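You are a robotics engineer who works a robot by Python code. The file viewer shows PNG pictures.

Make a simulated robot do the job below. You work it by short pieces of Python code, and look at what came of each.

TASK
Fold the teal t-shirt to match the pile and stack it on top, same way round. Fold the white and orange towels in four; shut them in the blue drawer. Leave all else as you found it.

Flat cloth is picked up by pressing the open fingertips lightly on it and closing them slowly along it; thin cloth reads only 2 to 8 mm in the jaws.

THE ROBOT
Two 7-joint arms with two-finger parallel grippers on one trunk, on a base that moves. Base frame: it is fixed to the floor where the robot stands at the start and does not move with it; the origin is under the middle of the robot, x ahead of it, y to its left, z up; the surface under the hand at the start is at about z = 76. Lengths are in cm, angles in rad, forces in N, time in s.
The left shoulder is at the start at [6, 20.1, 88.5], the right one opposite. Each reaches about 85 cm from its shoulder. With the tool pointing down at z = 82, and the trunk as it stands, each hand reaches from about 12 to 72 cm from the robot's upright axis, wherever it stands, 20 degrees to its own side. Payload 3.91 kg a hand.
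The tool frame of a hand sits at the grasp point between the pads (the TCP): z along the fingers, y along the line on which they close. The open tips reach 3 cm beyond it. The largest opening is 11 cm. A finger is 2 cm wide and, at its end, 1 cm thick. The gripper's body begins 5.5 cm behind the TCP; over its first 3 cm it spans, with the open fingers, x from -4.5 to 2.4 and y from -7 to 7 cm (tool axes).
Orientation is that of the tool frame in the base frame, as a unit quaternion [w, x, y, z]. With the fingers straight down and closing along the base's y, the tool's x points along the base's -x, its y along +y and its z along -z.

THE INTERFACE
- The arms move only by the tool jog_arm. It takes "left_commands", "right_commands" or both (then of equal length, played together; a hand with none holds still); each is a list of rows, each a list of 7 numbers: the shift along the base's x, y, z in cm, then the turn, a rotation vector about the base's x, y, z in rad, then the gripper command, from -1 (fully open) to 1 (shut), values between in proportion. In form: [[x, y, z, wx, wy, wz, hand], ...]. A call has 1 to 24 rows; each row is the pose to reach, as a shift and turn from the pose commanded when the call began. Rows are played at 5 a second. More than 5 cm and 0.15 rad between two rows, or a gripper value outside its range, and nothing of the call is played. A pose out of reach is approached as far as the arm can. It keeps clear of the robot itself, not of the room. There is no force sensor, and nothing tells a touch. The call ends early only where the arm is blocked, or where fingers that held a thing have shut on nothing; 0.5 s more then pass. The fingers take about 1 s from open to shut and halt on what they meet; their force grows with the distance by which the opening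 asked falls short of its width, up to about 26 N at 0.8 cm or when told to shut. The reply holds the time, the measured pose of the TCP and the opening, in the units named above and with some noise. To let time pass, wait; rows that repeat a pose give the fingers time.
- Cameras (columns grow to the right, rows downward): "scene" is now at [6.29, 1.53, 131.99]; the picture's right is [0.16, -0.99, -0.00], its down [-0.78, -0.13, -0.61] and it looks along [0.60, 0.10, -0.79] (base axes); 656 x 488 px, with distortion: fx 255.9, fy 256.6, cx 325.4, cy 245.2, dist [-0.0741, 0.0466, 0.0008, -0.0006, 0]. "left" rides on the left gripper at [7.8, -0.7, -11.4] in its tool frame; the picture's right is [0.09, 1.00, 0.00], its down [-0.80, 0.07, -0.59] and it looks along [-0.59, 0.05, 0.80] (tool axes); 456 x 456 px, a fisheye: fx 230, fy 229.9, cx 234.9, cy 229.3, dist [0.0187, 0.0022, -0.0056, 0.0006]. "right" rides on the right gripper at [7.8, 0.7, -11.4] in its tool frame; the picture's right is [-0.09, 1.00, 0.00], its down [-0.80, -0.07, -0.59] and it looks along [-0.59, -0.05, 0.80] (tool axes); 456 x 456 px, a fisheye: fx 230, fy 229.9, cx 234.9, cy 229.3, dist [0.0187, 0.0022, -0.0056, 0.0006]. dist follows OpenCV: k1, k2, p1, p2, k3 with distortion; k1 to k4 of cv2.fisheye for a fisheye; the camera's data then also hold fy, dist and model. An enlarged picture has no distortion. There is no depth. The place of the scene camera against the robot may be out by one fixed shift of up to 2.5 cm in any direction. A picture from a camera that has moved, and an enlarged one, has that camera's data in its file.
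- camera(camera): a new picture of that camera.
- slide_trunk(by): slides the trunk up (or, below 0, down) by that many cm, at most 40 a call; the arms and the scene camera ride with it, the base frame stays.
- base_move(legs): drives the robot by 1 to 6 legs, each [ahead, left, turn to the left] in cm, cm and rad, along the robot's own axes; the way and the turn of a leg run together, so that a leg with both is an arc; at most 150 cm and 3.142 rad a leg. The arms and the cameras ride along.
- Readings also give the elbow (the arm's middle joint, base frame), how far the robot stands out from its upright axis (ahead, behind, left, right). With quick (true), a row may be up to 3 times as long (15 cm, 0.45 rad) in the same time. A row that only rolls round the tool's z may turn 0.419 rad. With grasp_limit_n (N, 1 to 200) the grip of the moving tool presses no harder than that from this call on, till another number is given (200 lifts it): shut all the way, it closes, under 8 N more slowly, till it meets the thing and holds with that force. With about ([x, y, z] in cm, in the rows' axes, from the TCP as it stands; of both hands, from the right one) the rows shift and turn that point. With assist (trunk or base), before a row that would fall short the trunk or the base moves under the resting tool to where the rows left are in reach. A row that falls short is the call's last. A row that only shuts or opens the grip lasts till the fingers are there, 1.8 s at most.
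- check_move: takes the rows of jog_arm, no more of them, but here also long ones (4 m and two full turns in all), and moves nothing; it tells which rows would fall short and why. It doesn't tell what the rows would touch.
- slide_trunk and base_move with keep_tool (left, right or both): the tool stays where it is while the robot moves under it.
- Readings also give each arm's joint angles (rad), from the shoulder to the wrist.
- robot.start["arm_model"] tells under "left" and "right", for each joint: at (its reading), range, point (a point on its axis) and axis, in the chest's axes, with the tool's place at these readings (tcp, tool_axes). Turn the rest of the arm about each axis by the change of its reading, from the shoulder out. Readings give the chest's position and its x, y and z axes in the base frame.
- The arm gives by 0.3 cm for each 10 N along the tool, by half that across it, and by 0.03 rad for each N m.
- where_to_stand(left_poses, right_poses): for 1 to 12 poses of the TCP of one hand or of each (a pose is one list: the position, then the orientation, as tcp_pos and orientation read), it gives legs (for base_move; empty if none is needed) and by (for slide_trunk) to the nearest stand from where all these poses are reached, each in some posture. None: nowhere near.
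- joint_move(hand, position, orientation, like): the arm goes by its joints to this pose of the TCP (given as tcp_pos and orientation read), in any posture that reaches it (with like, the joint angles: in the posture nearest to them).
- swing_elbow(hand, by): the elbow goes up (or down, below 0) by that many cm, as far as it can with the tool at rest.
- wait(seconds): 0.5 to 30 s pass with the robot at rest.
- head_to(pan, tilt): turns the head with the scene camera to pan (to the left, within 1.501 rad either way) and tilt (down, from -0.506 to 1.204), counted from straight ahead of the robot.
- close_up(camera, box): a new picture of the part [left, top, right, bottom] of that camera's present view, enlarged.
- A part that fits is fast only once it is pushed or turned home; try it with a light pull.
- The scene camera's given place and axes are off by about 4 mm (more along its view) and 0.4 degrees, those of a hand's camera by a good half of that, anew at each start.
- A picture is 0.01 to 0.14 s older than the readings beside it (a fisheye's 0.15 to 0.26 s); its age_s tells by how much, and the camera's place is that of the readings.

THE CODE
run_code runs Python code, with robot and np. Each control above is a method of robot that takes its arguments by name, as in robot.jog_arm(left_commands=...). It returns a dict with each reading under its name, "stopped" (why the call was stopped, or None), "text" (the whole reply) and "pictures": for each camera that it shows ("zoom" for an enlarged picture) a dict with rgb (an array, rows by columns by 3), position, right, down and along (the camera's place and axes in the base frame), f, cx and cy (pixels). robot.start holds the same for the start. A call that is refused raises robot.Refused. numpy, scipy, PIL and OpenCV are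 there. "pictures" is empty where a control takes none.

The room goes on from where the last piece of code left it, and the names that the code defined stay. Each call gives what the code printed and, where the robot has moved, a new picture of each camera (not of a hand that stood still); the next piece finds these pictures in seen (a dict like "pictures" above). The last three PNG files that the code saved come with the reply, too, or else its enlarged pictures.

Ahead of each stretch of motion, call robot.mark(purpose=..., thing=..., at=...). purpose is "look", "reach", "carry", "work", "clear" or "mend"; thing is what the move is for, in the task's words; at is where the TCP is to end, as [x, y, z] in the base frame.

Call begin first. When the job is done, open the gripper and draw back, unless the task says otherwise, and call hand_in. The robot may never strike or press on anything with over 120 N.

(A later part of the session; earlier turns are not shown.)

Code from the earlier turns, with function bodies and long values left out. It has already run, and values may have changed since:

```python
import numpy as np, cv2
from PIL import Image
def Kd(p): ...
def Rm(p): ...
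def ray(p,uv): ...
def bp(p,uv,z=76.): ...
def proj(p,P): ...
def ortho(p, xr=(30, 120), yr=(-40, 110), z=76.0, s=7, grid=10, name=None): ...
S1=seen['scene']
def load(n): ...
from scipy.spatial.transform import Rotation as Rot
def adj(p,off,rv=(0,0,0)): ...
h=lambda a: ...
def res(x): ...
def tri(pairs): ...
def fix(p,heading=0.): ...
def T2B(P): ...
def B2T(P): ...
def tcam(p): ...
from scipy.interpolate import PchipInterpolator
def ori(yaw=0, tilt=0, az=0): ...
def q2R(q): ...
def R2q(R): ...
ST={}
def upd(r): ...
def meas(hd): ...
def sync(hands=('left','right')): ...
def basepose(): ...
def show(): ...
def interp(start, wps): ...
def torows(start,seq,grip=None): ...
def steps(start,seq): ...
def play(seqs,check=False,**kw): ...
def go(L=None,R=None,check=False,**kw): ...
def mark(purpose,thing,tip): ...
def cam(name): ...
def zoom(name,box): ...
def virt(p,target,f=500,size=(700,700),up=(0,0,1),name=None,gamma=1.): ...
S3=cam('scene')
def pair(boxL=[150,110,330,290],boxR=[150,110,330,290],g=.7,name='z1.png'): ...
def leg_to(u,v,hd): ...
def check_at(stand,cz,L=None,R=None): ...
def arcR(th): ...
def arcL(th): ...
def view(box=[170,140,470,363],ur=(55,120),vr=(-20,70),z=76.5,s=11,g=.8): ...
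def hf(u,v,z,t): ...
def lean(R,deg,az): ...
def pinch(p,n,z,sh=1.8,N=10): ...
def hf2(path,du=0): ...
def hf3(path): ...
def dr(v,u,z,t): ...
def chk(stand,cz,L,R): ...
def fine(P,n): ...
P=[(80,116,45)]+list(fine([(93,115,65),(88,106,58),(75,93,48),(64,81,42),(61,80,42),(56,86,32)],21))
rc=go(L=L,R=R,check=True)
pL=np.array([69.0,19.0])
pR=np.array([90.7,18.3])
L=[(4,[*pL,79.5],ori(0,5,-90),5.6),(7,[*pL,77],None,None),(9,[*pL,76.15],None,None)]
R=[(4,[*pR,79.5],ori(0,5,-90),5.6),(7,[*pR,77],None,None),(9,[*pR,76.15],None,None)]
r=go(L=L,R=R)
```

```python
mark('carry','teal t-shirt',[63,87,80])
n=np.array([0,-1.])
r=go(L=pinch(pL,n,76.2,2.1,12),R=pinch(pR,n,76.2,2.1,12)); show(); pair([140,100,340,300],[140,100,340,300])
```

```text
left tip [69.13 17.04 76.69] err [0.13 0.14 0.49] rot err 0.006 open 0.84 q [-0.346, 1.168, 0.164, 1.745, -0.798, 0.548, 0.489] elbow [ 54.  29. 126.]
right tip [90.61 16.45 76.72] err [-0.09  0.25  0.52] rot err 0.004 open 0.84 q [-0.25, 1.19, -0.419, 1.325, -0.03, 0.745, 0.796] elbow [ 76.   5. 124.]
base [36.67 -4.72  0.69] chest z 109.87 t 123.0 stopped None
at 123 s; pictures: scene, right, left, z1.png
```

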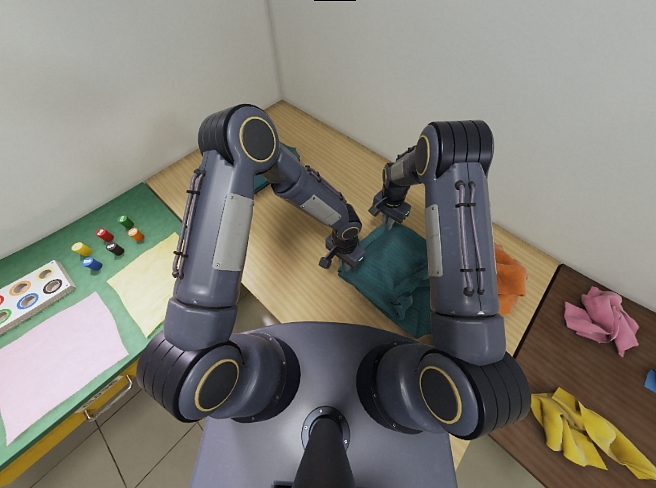

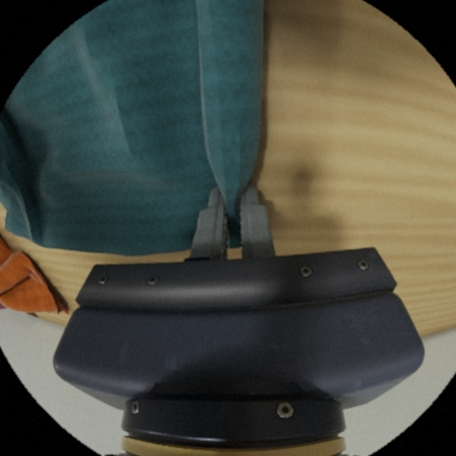

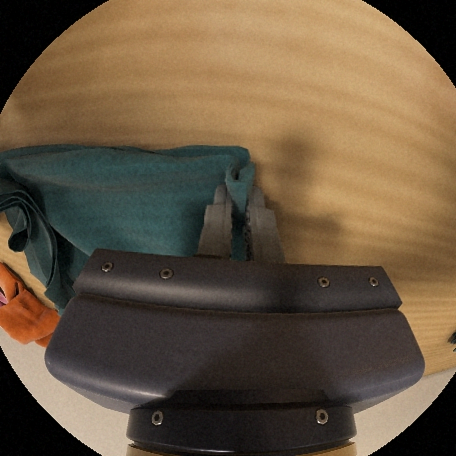

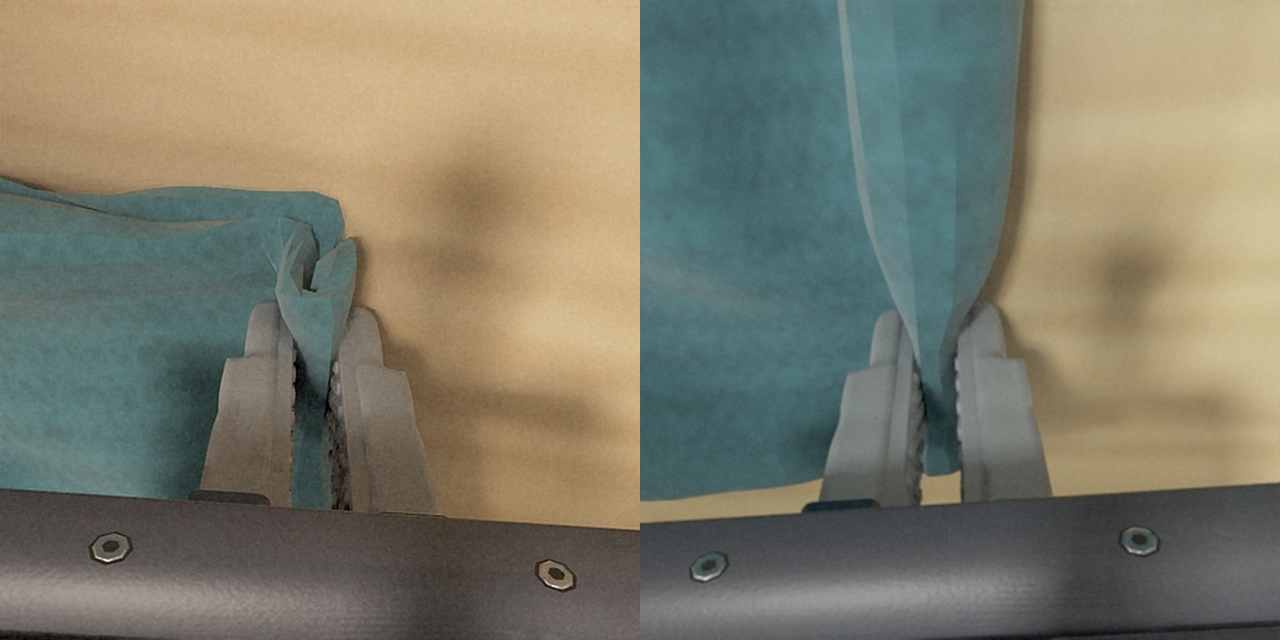

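```python
W=21.6
def pp(c,yaw,tilt,w=W):
    # pair pose: yaw 0 = left hand near (-u), print side facing +v
    a=np.radians(yaw); d=np.array([-np.cos(a),-np.sin(a),0]); c=np.array(c,float); Rr=ori(yaw,tilt,90+yaw)
    return (c+d*w/2,Rr),(c-d*w/2,Rr)
def pairpath(keys,w=W):
    keys=np.array(keys,float); t=np.arange(1,int(keys[-1,0])+1); X=PchipInterpolator(keys[:,0],keys[:,1:])(t)
    out={'left':[],'right':[]}
    for x in X:
        l,r_=pp(x[:3],x[3],x[4],w); out['left'].append((l[0],l[1],0)); out['right'].append((r_[0],r_[1],0))
    return out
seq=pairpath([(0,79.85,16.55,76.2,-1.8,-5),(4,79.85,15.5,81,-1.8,0),(12,79.5,12,98,-2,12),(20,78.5,15,111,-6,28),(24,77.5,19,113,-14,32)])
rc=play(dict(seq),check=True)
if 'every row' in rc['text']:
    r=play(seq); show()
```

```text
left rows 24 max step 2.44 0.046
right rows 24 max step 2.44 0.046
every row is in reach
left tip [ 67.01  21.57 112.95] err [-0.01 -0.04 -0.05] rot err 0.005 open 0.75 q [-0.773, 0.468, 0.218, 1.717, -0.859, 1.421, 0.309] elbow [ 37.  22. 142.]
right tip [ 88.02  16.43 113.03] err [0.04 0.04 0.03] rot err 0.005 open 0.78 q [-0.391, 0.236, -0.323, 1.669, 0.056, 0.808, 0.922] elbow [ 65. -18. 142.]
base [36.67 -4.72  0.69] chest z 109.87 t 128.6 stopped None
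at 129 s; pictures: scene, right, left
```

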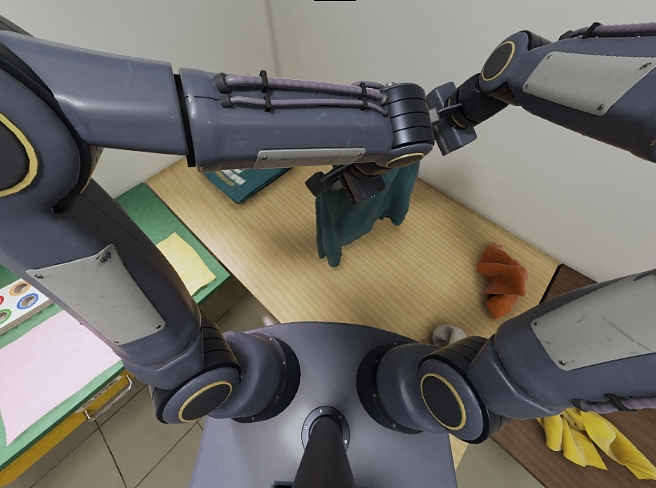

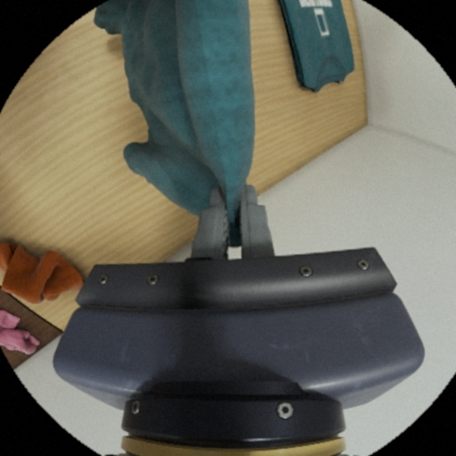

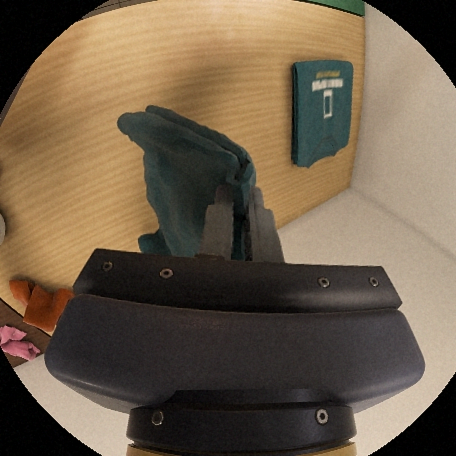

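```python
def big(name,box,fn='z2.png',g=.6,k=2):
    Z=zoom(name,box); im=(np.clip((Z['rgb']/255.)**g,0,1)*255).astype(np.uint8)
    Image.fromarray(im).resize((im.shape[1]*k,im.shape[0]*k),Image.LANCZOS).save(fn); return Z
big('scene',[290,160,440,280]); pair([100,90,280,270],[80,0,300,220],g=.55)
seq=pairpath([(0,77.5,19,113,-14,32),(10,75,32,114,-45,38),(20,71.5,42,115,-76.3,42)])
rc=play(dict(seq),check=True)
```

```text
left rows 20 max step 2.00 0.055
right rows 20 max step 1.30 0.055
every row is in reach
at 134 s; pictures: scene, z2.png, z1.png
```

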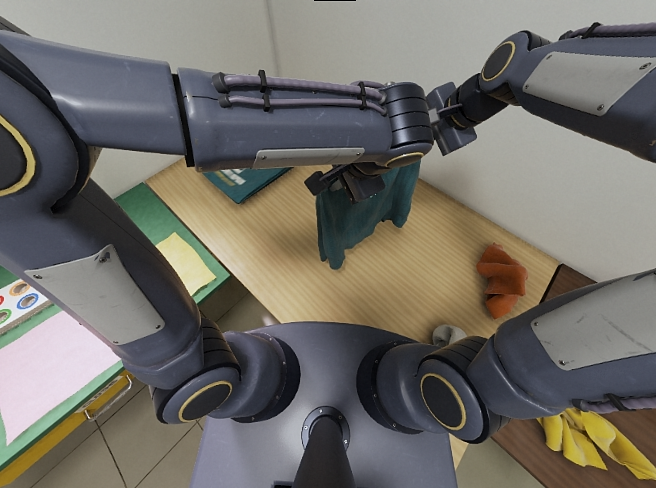

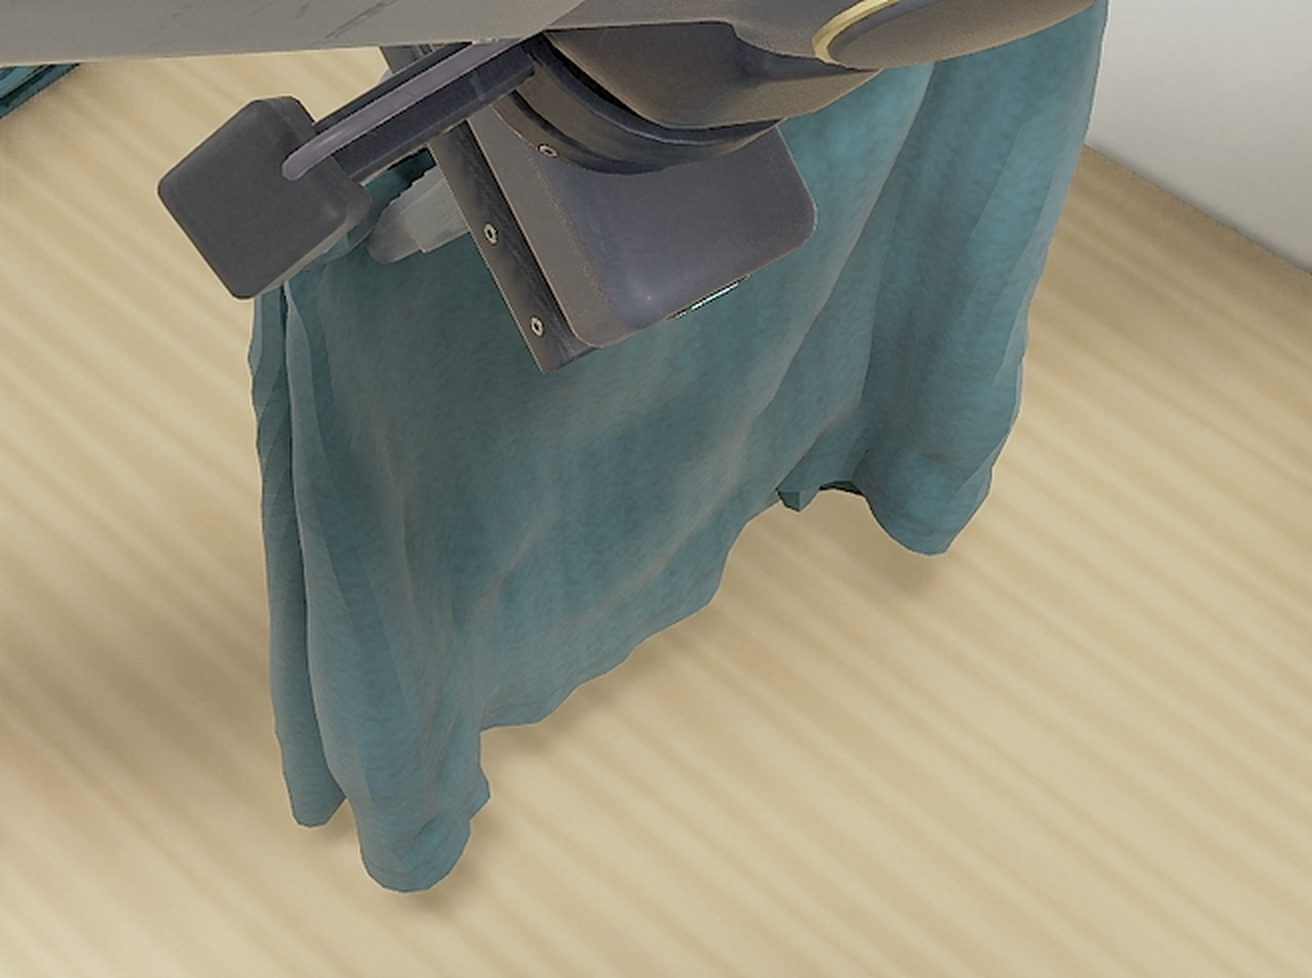

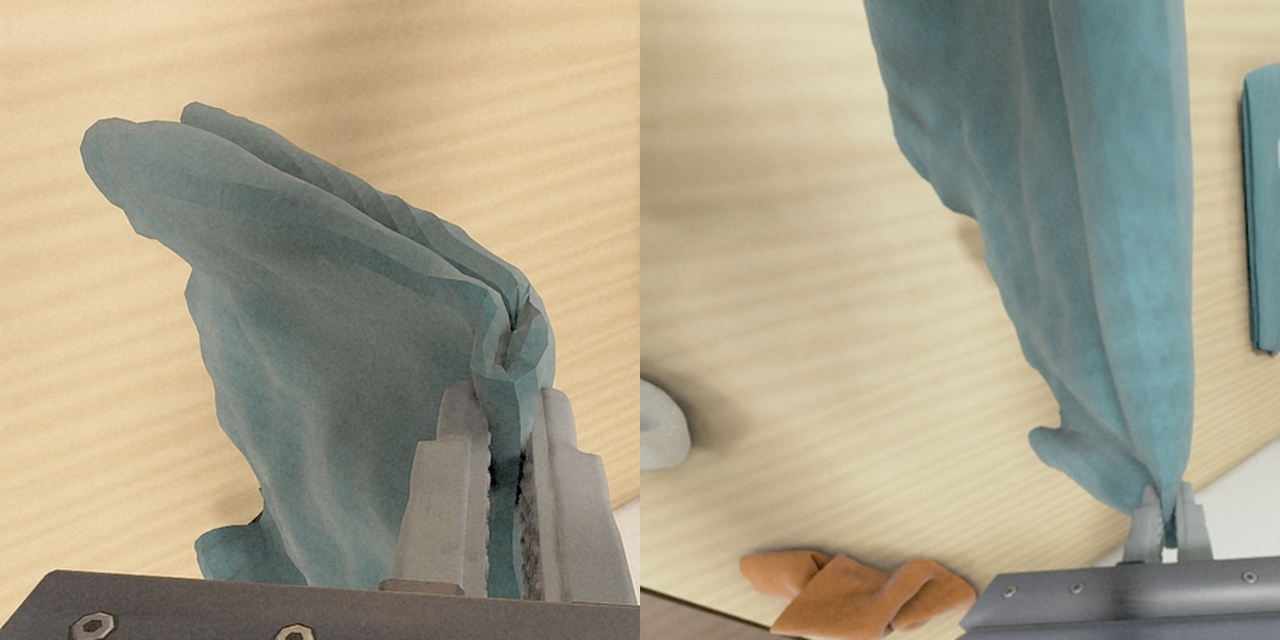

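```python
seq=pairpath([(0,77.5,19,113,-14,32),(10,75,32,115.5,-45,38),(20,71.5,42,117.5,-76.3,42)])
r=play(seq); show()
print(leg_to(34,36.5,0.45))
```

```text
left tip [ 68.84  52.62 117.45] err [-0.11  0.12 -0.05] rot err 0.004 open 0.72 q [0.257, 0.321, 0.311, 1.424, -0.117, 0.763, -2.079] elbow [ 28.  31. 139.]
right tip [ 74.07  31.59 117.58] err [0.01 0.09 0.08] rot err 0.002 open 0.75 q [-1.299, 0.787, -0.733, 1.335, -0.489, 1.114, 2.868] elbow [ 51.  -2. 140.]
base [36.67 -4.72  0.69] chest z 109.87 t 139.4 stopped None
[20.06296748678711, 36.22678541899044, -0.24100000000000005]
at 140 s; pictures: scene, right, left
```

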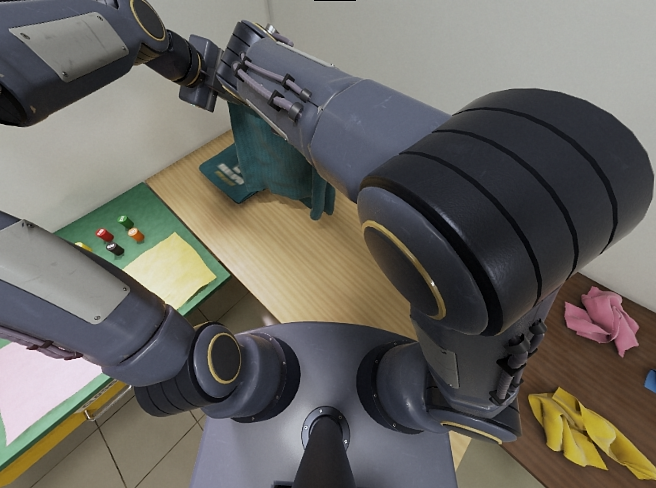

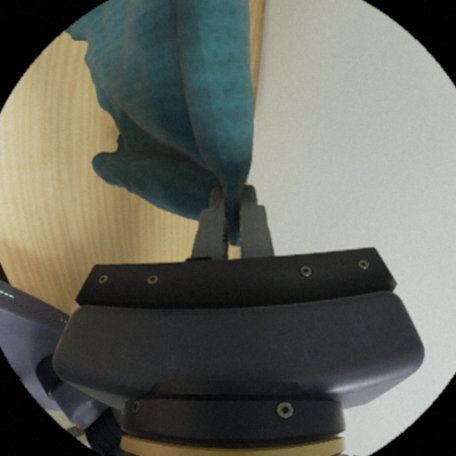

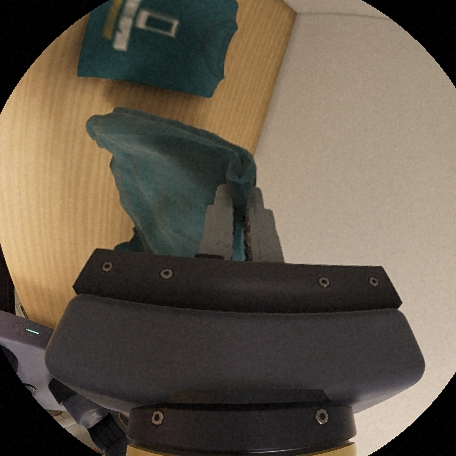

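```python
AM=robot.start['arm_model']
def fk(hd,q):
    m=AM[hd]; R=np.eye(3); t=np.zeros(3); pts=[]; axs=[]
    for i in range(7):
        a=np.array(m['axis'][i]); p=np.array(m['point'][i])
        pts.append(R@p+t); axs.append(R@a)
        Ri=Rot.from_rotvec(a/np.linalg.norm(a)*(q[i]-m['at'][i])).as_matrix()
        t=R@(p-Ri@p)+t; R=R@Ri
    return R@np.array(m['tcp'])+t, R@np.array(m['tool_axes']).T, np.array(pts), np.array(axs)
def tochest(p,Rr,stand,cz):
    Q=Rot.from_rotvec([0,0,-stand[2]]); return Q.apply(np.array(p)-Rr.apply([0,0,3])-[stand[0],stand[1],cz])-[0.25,0,0],Q*Rr
def ik(hd,q,p,Rr,stand,cz,it=60):
    pc,Rc=tochest(p,Rr,stand,cz); q=np.array(q,float); lim=np.array(AM[hd]['range'])
    for k in range(it):
        P,R,pts,axs=fk(hd,q); e=np.r_[(pc-P)/30,(Rc*Rot.from_matrix(R).inv()).as_rotvec()]
        if np.linalg.norm(e)<1e-4: break
        J=np.vstack([np.cross(axs,P-pts).T/30,axs.T]); dq=J.T@np.linalg.solve(J@J.T+1e-3*np.eye(6),e)
        q=np.clip(q+dq*min(1,.2/np.abs(dq).max()),lim[:,0],lim[:,1])
    el=Rot.from_rotvec([0,0,stand[2]]).apply(pts[3])+[stand[0],stand[1],cz]
    return q,np.linalg.norm(e),el
st=(34,36.5,0.45)
P=[(80,117,45)]+list(fine([(93,115,62),(88,106,58),(75,93,48),(66,81.5,42),(64,80,42),(57,86,32)],22))
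print(chk(st,109.87,[dr(87,*p) for p in P],[dr(65.4,*p) for p in P]))
for hd,v in(('left',87),('right',65.4)):
    q=ST[hd+'_joint angles']
    for i,p in enumerate(P):
        q,e,el=ik(hd,q,*dr(v,*p),st,109.87)
        if i%3==0 or i==1: print(hd,np.array(p).round(0),q,round(e,3),el.round(0))
```

```text
l:17 the arm would meet the other arm 1.8 | r:16, 17, 18, 19, 20 the arm would meet the other arm 2.6
left [ 80 117  45] [ 0.32  0.37  0.33  1.38 -0.06  0.72 -2.17] 0.0 [ 35.  75. 138.]
left [ 93. 115.  62.] [ 0.3   0.69  0.44  1.2  -0.    0.37 -2.29] 0.0 [ 42.  80. 132.]
left [ 90. 110.  60.] [ 0.4   0.68  0.49  1.34  0.01  0.28 -2.35] 0.0 [ 41.  81. 132.]
left [ 86. 104.  56.] [ 0.54  0.69  0.55  1.52  0.    0.19 -2.43] 0.0 [ 39.  82. 131.]
left [80. 98. 52.] [ 0.69  0.68  0.59  1.69 -0.02  0.12 -2.5 ] 0.0 [ 36.  84. 130.]
left [75. 93. 48.] [ 0.83  0.7   0.61  1.82 -0.06  0.07 -2.57] 0.0 [ 33.  85. 129.]
left [70. 87. 45.] [ 0.95  0.79  0.6   1.89 -0.13 -0.01 -2.64] 0.0 [ 31.  87. 126.]
left [65. 81. 42.] [ 1.08  0.89  0.59  1.93 -0.21 -0.06 -2.72] 0.0 [ 29.  89. 122.]
left [59. 84. 35.] [ 1.13  0.66  0.56  2.05 -0.18  0.07 -2.69] 0.0 [ 27.  85. 129.]
right [ 80 117  45] [-1.27  0.88 -0.73  1.26 -0.49  1.09  2.88] 0.0 [ 48.  38. 139.]
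right [ 93. 115.  62.] [-1.14  1.08 -0.92  1.23 -0.64  0.75  3.  ] 0.0 [ 50.  44. 134.]
right [ 90. 110.  60.] [-1.23  1.18 -1.02  1.34 -0.48  0.66  3.  ] 0.0 [ 47.  46. 132.]
right [ 86. 104.  56.] [-1.33  1.3  -1.07  1.46 -0.29  0.59  3.  ] 0.0 [ 43.  48. 129.]
right [80. 98. 52.] [-1.44  1.38 -1.04  1.55 -0.13  0.57  3.  ] 0.0 [ 39.  49. 127.]
right [75. 93. 48.] [-1.53  1.47 -0.99  1.6   0.03  0.56  3.  ] 0.0 [ 36.  49. 125.]
right [70. 87. 45.] [-1.61  1.59 -0.94  1.6   0.21  0.55  3.  ] 0.0 [ 33.  49. 121.]
right [65. 81. 42.] [-1.7   1.73 -0.9   1.57  0.4   0.57  3.  ] 0.0 [ 30.  49. 116.]
right [59. 84. 35.] [-1.76  1.56 -0.86  1.62  0.42  0.68  2.96] 0.0 [ 29.  46. 121.]
at 141 s; pictures: scene
```

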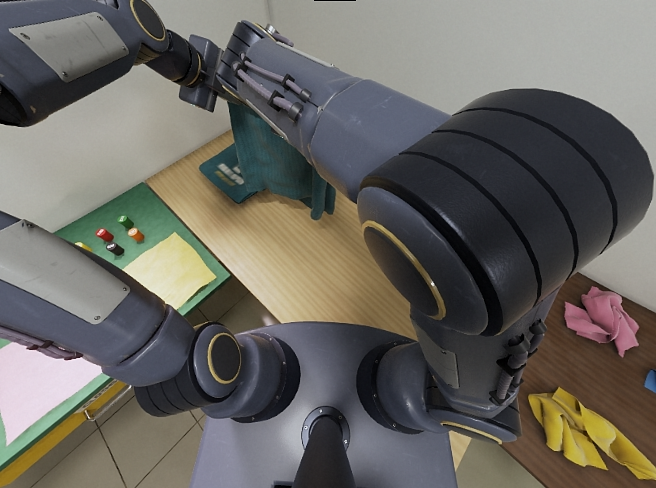

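```python
s1=tcam(fix(S1)); print('yellow handle',tri([(s1,[178,402]),(S3,[163,433])]),tri([(s1,[222,365]),(S3,[189,388])]))
def drR(v,u,z,t,y): 
    return ([u,v,z],ori(-90+y,t,y))
P=[(80,117,45)]+list(fine([(92,115,58),(88,108,55),(75,93,45),(66,81.5,38),(64,80,38),(57,86,30)],22))
for st in[(u,v,hh) for u,v in((24,33),(28,34),(32,35)) for hh in(0.1,0.25,0.4)]:
    print(st,[chk(st,109.87,[dr(87,*p) for p in P],[drR(65.4,*p,y) for p in P]) for y in(0,15)])
```

```text
yellow handle (array([-8.39, 41.18, 66.65]), [0.05, 0.05]) (array([ 2.99, 32.87, 82.86]), [0.33, 0.33])
(24, 33, 0.1) ['l:20 the arm would meet the other arm 1.1 | r:2, 3, 4, 18, 19 joint 4 at its end (1 is at the  11.0', 'l:19 the arm would meet the other arm 1.8']
(24, 33, 0.25) ['r:19, 20 the arm would meet the other arm 0.9', 'OK']
(24, 33, 0.4) ['l:18 the arm would meet the other arm 1.8', 'OK']
(28, 34, 0.1) ['l:19 the arm would meet the other arm 1.8 | r:16, 17, 18 the arm would meet the other arm 0.5', 'l:19 the arm would meet the other arm 1.8 | r:19 the arm would meet the other arm 1.8']
(28, 34, 0.25) ['r:18, 19, 20, 21, 22, 23 the arm would meet the other arm 2.3', 'OK']
(28, 34, 0.4) ['l:19, 20 the arm would meet the other arm 0.9 | r:19 the arm would meet the other arm 2.5', 'l:20 the arm would meet the other arm 1.1']
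(32, 35, 0.1) ['r:15, 16, 17, 18, 19, 20, 21, 22, 23 the arm would meet the other arm 2.5', 'l:17 the arm would meet the other arm 1.8 | r:17 the arm would meet the other arm 1.8']
(32, 35, 0.25) ['l:16 the arm would meet the other arm 0.9 | r:16 the arm would meet the other arm 0.9', 'l:19 the arm would meet the other arm 1.8 | r:18 the arm would meet the other arm 1.5']
(32, 35, 0.4) ['l:15 the arm would meet the other arm 0.9', 'l:20 the arm would meet the other arm 1.1 | r:20 the arm would meet the other arm 1.1']
at 141 s; pictures: scene
```

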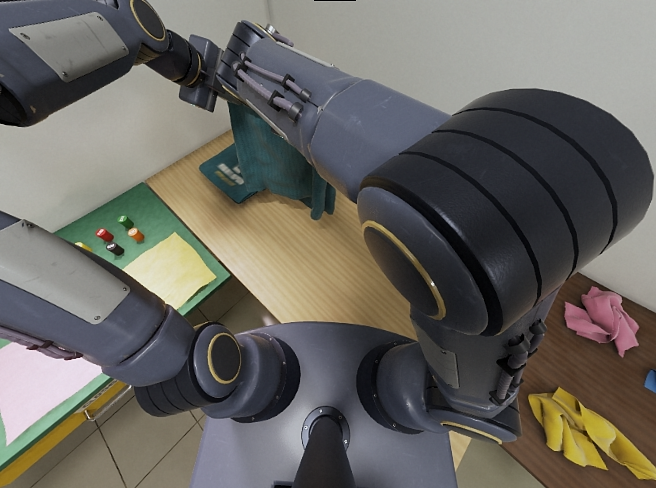

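```python
P=[(80,117,45)]+list(fine([(95,116,58),(88,108,55),(75,93,45),(66,81.5,38),(61,79.5,38),(54,84,30)],22))
for st in[(u,v,hh) for u,v in((22,33),(25,33.5),(27,34)) for hh in(0.25,0.35,0.5)]:
    print(st,[chk(st,109.87,[dr(87,*p) for p in P],[drR(65.4,*p,y) for p in P]) for y in(12,22)])
```

```text
(22, 33, 0.25) ['r:2 joint 4 at its end (1 is at the  1.3', 'OK']
(22, 33, 0.35) ['l:2, 20 joint 4 at its end (1 is at the  2.1', 'l:2 joint 4 at its end (1 is at the  2.1']
(22, 33, 0.5) ['l:2, 3, 4 joint 4 at its end (1 is at the  7.1', 'l:2, 3, 4 joint 4 at its end (1 is at the  7.1']
(25, 33.5, 0.25) ['l:21 the arm would meet the other arm 1.9 | r:20 the arm would meet the other arm 2.6', 'l:20 the arm would meet the other arm 2.0']
(25, 33.5, 0.35) ['r:20 the arm would meet the other arm 0.9', 'OK']
(25, 33.5, 0.5) ['l:2, 20 joint 4 at its end (1 is at the  2.1', 'l:2 joint 4 at its end (1 is at the  2.1']
(27, 34, 0.25) ['l:20 the arm would meet the other arm 2.0 | r:19, 20 the arm would meet the other arm 0.8', 'l:20 the arm would meet the other arm 1.1 | r:20 the arm would meet the other arm 1.1']
(27, 34, 0.35) ['l:21 the arm would meet the other arm 1.9 | r:20 the arm would meet the other arm 2.6', 'l:20 the arm would meet the other arm 2.0']
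(27, 34, 0.5) ['r:20 the arm would meet the other arm 0.7', 'OK']
at 141 s; pictures: scene
```

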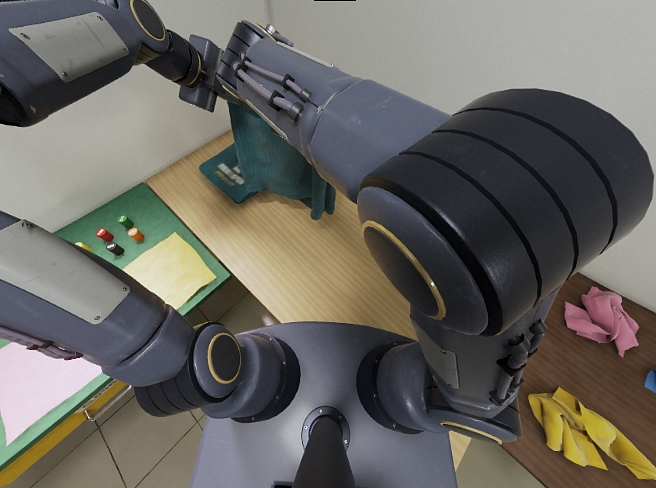

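```python
r=robot.base_move(legs=[leg_to(25,33.5,0.35)]); upd(r); sync(); show()
```

```text
left tip [ 75.48  75.22 117.43] err [0. 0. 0.] rot err 0.000 open 0.72 q [0.262, 0.323, 0.314, 1.419, -0.112, 0.77, -2.087] elbow [ 30.  69. 139.]
right tip [ 73.3   53.67 117.53] err [0. 0. 0.] rot err 0.000 open 0.75 q [-1.299, 0.789, -0.733, 1.337, -0.489, 1.112, 2.869] elbow [ 40.  30. 140.]
base [25.78 31.68  0.35] chest z 109.87 t 144.1 stopped None
at 144 s; pictures: scene, right, left
```

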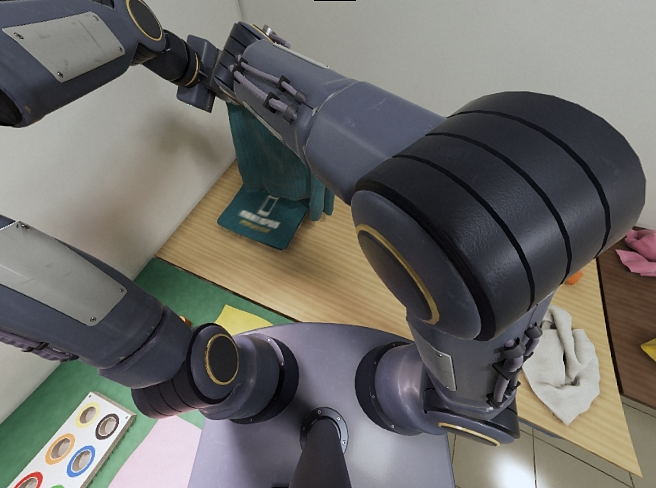

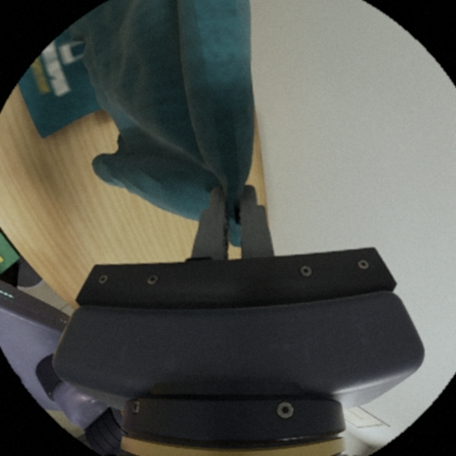

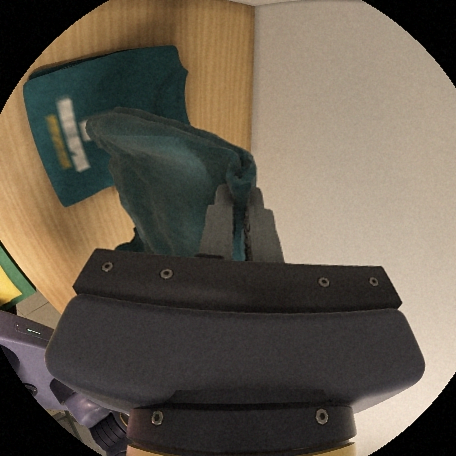

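```python
ZL=zoom('left',[0,0,260,260]); ortho(ZL,(50,110),(50,105),s=13,z=78.5,grid=5,name='o1.png')
ZS=big('scene',[200,120,360,260],'z2.png'); ZR=zoom('right',[60,60,260,260])
Image.fromarray(np.hstack([cv2.resize((np.clip((Z['rgb']/255.)**.55,0,1)*255).astype(np.uint8),(684,684)) for Z in(ZL,ZR)])).save('z1.png')
```

```text
at 145 s; pictures: o1.png, z2.png, z1.png
```

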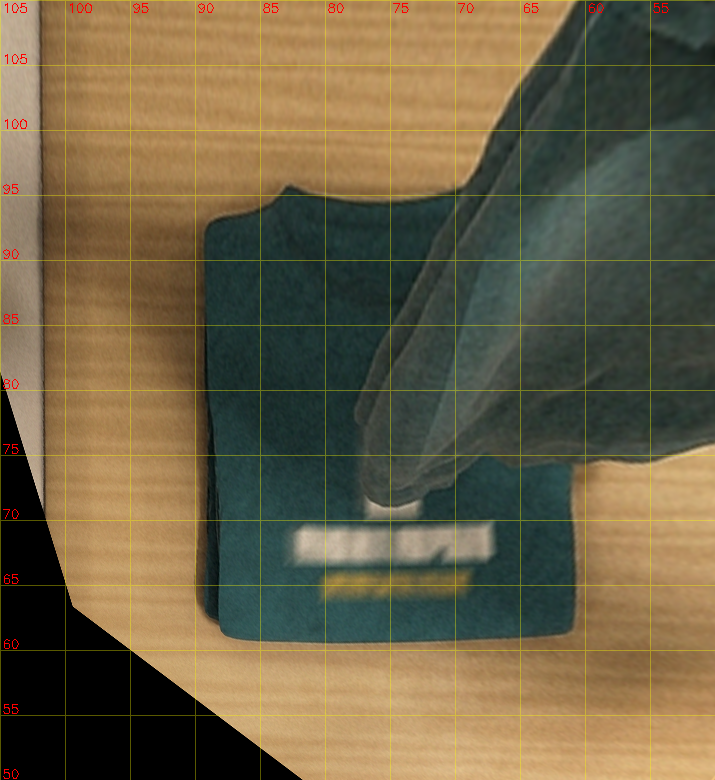

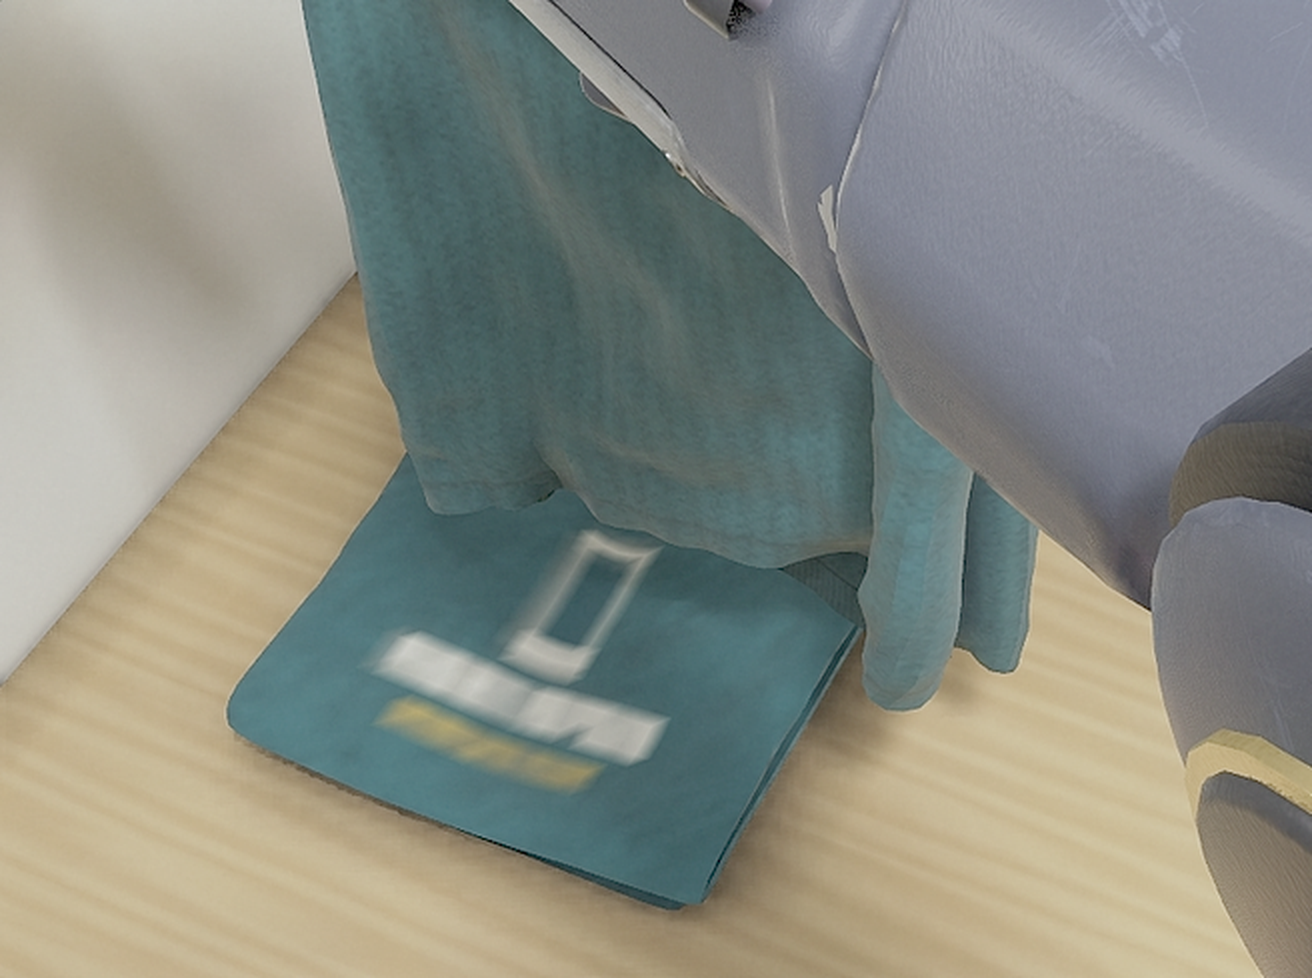

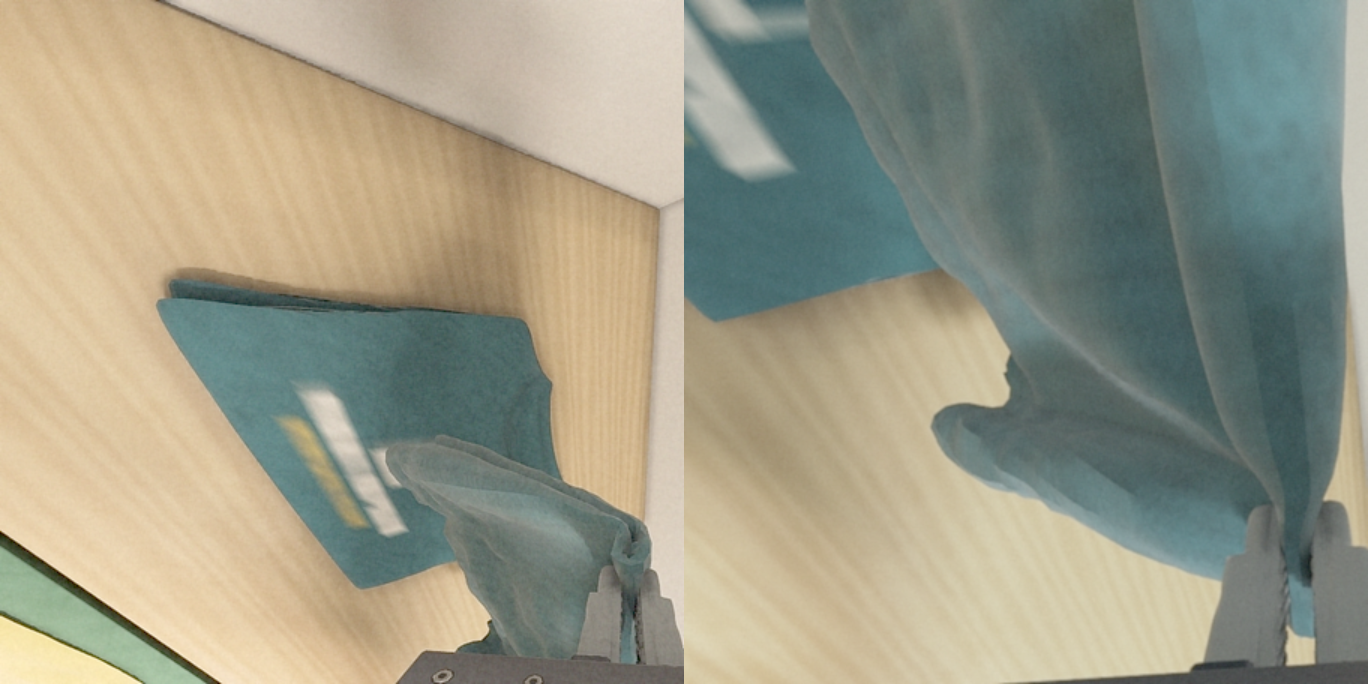

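```python
k=lambda a,x0=0:(np.array([a[0]-x0,a[1]],float)+.5)/1.5-.5
print('left hem corner',tri([(ZL,k([388,455])),(ZS,h([440,510]))]))
print('right hem corner',tri([(ZR,k([938,425],684)),(ZS,h([895,706]))]))
print('pile near-right top',tri([(ZL,k([358,588])),(ZS,h([700,903]))]),'near-left',tri([(ZL,k([158,301])),(ZS,h([228,715]))]))
print('print corner',tri([(ZL,k([388,535])),(ZS,h([638,763]))]),tri([(ZL,k([388,535])),(ZR,k([748,180],684))]))
```

```text
left hem corner (array([70.64, 77.78, 89.48]), [0.27, 0.27])
right hem corner (array([68.25, 53.89, 90.36]), [0.37, 0.37])
pile near-right top (array([61.65, 61.29, 78.89]), [0.25, 0.25]) near-left (array([61.73, 87.69, 79.39]), [0.29, 0.29])
print corner (array([67.52, 67.42, 79.27]), [0.06, 0.06]) (array([67.53, 67.08, 78.36]), [0.07, 0.07])
at 145 s; pictures: none, as the robot has not moved
```

```python
vL,vR=85.9,64.3
def drape(path):
    return [(t,*dr(vL,u,z,tl),0) for t,u,z,tl,y in path],[(t,*drR(vR,u,z,tl,y),0) for t,u,z,tl,y in path]
L1,R1=drape([(12,94,115,64,10),(18,97.5,111,68,10)])
L2,R2=drape([(12,94,115,64,10),(18,97.5,111,68,10),(21,96.5,107.5,66,11),(27,88,100.5,57,14),(35,76,90,46,18),(42,67,82,39,20),(45,64.5,80.5,38,20),(50,57,86,30,20)])
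go(L=L1,R=R1,check=True); go(L=L2,R=R2,check=True);
```

```text
left rows 18 max step 2.52 0.033
right rows 18 max step 2.74 0.039
every row is in reach
left rows 50 max step 2.64 0.033
right rows 50 max step 2.74 0.039
every row is in reach
at 145 s; pictures: scene
```

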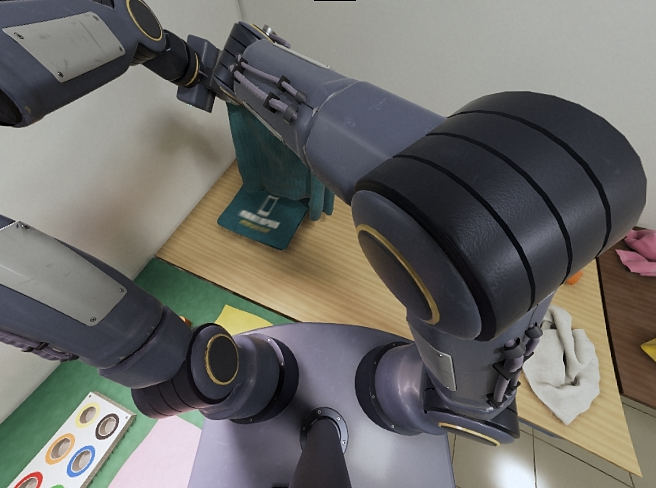

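```python
r=go(L=L1,R=R1); show()
ZS=big('scene',[200,120,360,260],'z2.png'); ZL=zoom('left',[0,20,260,280]); Image.fromarray((np.clip((ZL['rgb']/255.)**.55,0,1)*255).astype(np.uint8)).resize((912,912),Image.LANCZOS).save('z1.png')
```

```text
left tip [ 97.56  85.71 111.06] err [ 0.06 -0.19  0.06] rot err 0.004 open 0.72 q [0.312, 1.051, 0.518, 0.674, -0.04, 0.435, -2.409] elbow [ 46.  76. 123.]
right tip [ 97.42  64.3  111.02] err [-0.08 -0.    0.02] rot err 0.004 open 0.75 q [-0.855, 1.316, -0.862, 0.831, -0.614, 0.497, 2.862] elbow [ 52.  41. 126.]
base [25.78 31.68  0.35] chest z 109.87 t 149.9 stopped None
at 151 s; pictures: scene, right, left, z2.png, z1.png
```

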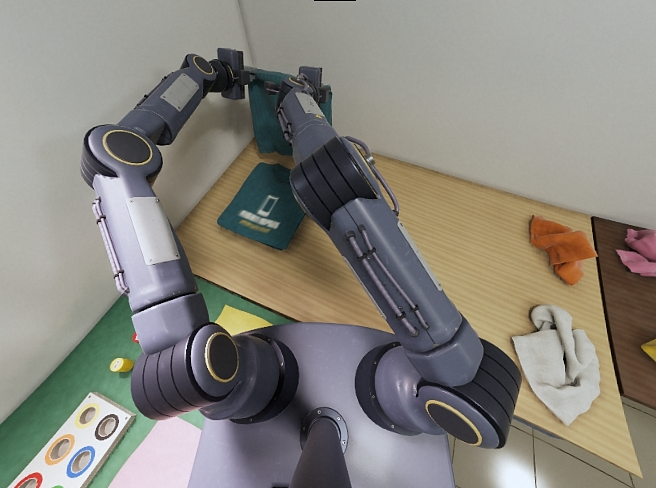

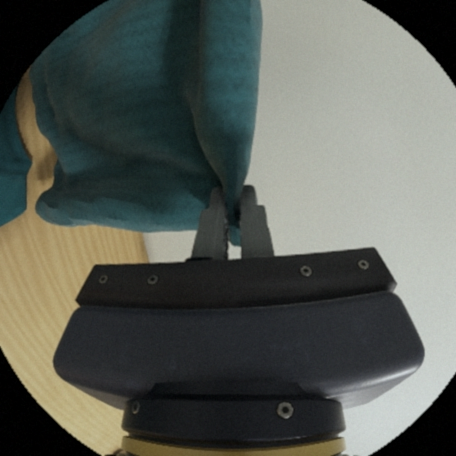

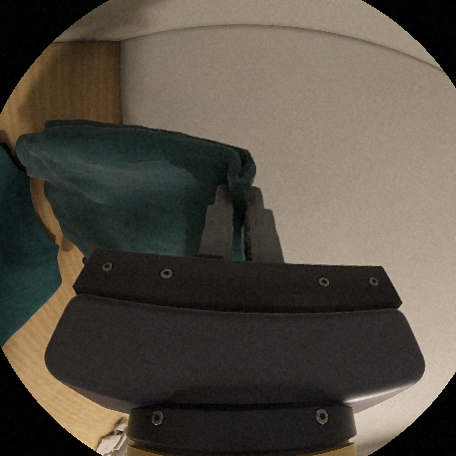

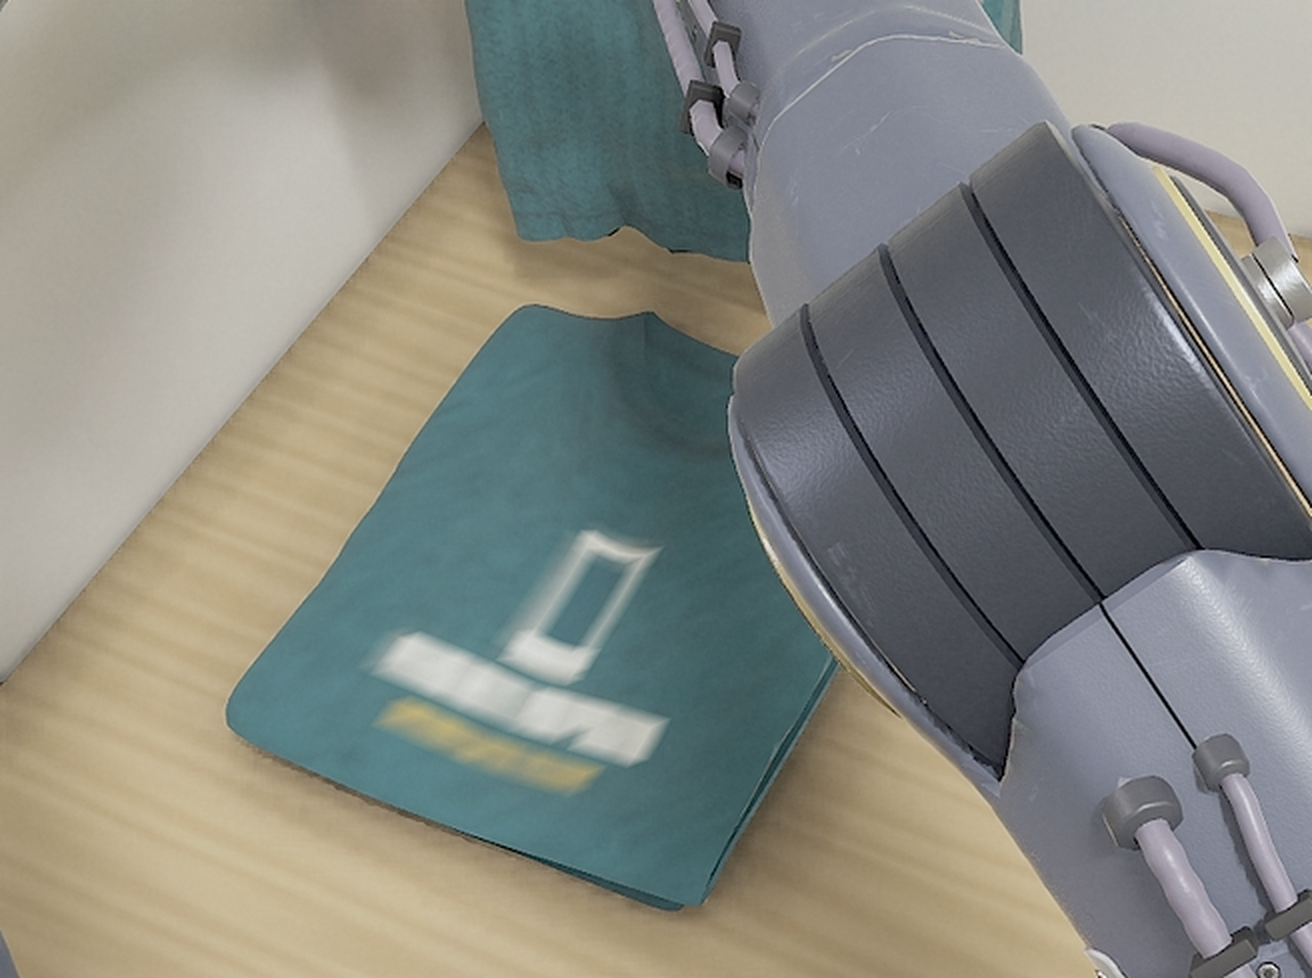

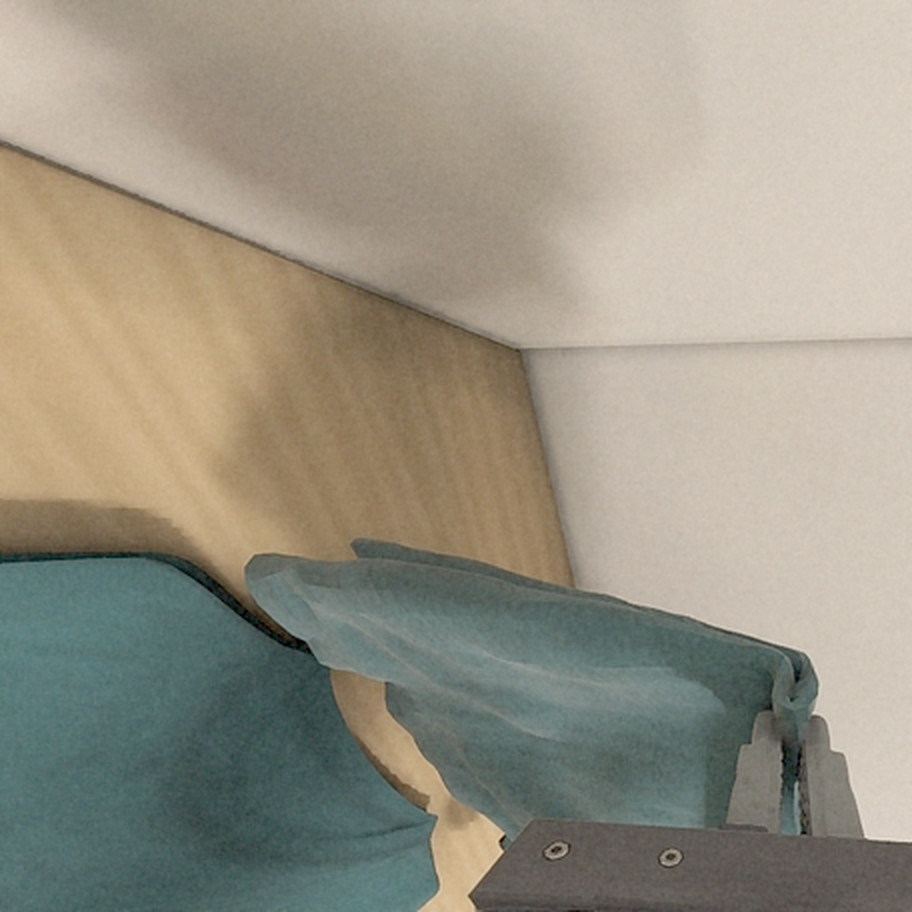

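```python
L2,R2=drape([(4,96.3,106.8,66,11),(11,88,99.8,57,14),(19,77,90.5,47,18),(24,70,84.5,41,20)])
rc=go(L=L2,R=R2,check=True)
if 'every row' in rc['text']:
    r=go(L=L2,R=R2); show()
    CL=cam('left'); CR=cam('right')
    a=ortho(CL,(50,110),(52,100),s=12,z=80.5,grid=5); b=ortho(CR,(50,110),(52,100),s=12,z=80.5,grid=5); Image.fromarray(np.hstack([a,b])).save('o1.png')
    ZS=big('scene',[200,140,340,270],'z2.png')
```

```text
left rows 24 max step 1.80 0.022
right rows 24 max step 1.79 0.024
every row is in reach
left tip [70.02 85.71 84.53] err [ 0.02 -0.19  0.03] rot err 0.004 open 0.72 q [0.81, 0.853, 0.449, 1.618, -0.154, 0.126, -2.501] elbow [ 33.  82. 124.]
right tip [69.93 64.22 84.53] err [-0.07 -0.08  0.03] rot err 0.002 open 0.75 q [-1.319, 1.501, -0.799, 1.504, 0.066, 0.204, 2.608] elbow [ 36.  46. 123.]
base [25.78 31.68  0.35] chest z 109.87 t 156.0 stopped None
at 157 s; pictures: scene, right, left, o1.png, z2.png
```

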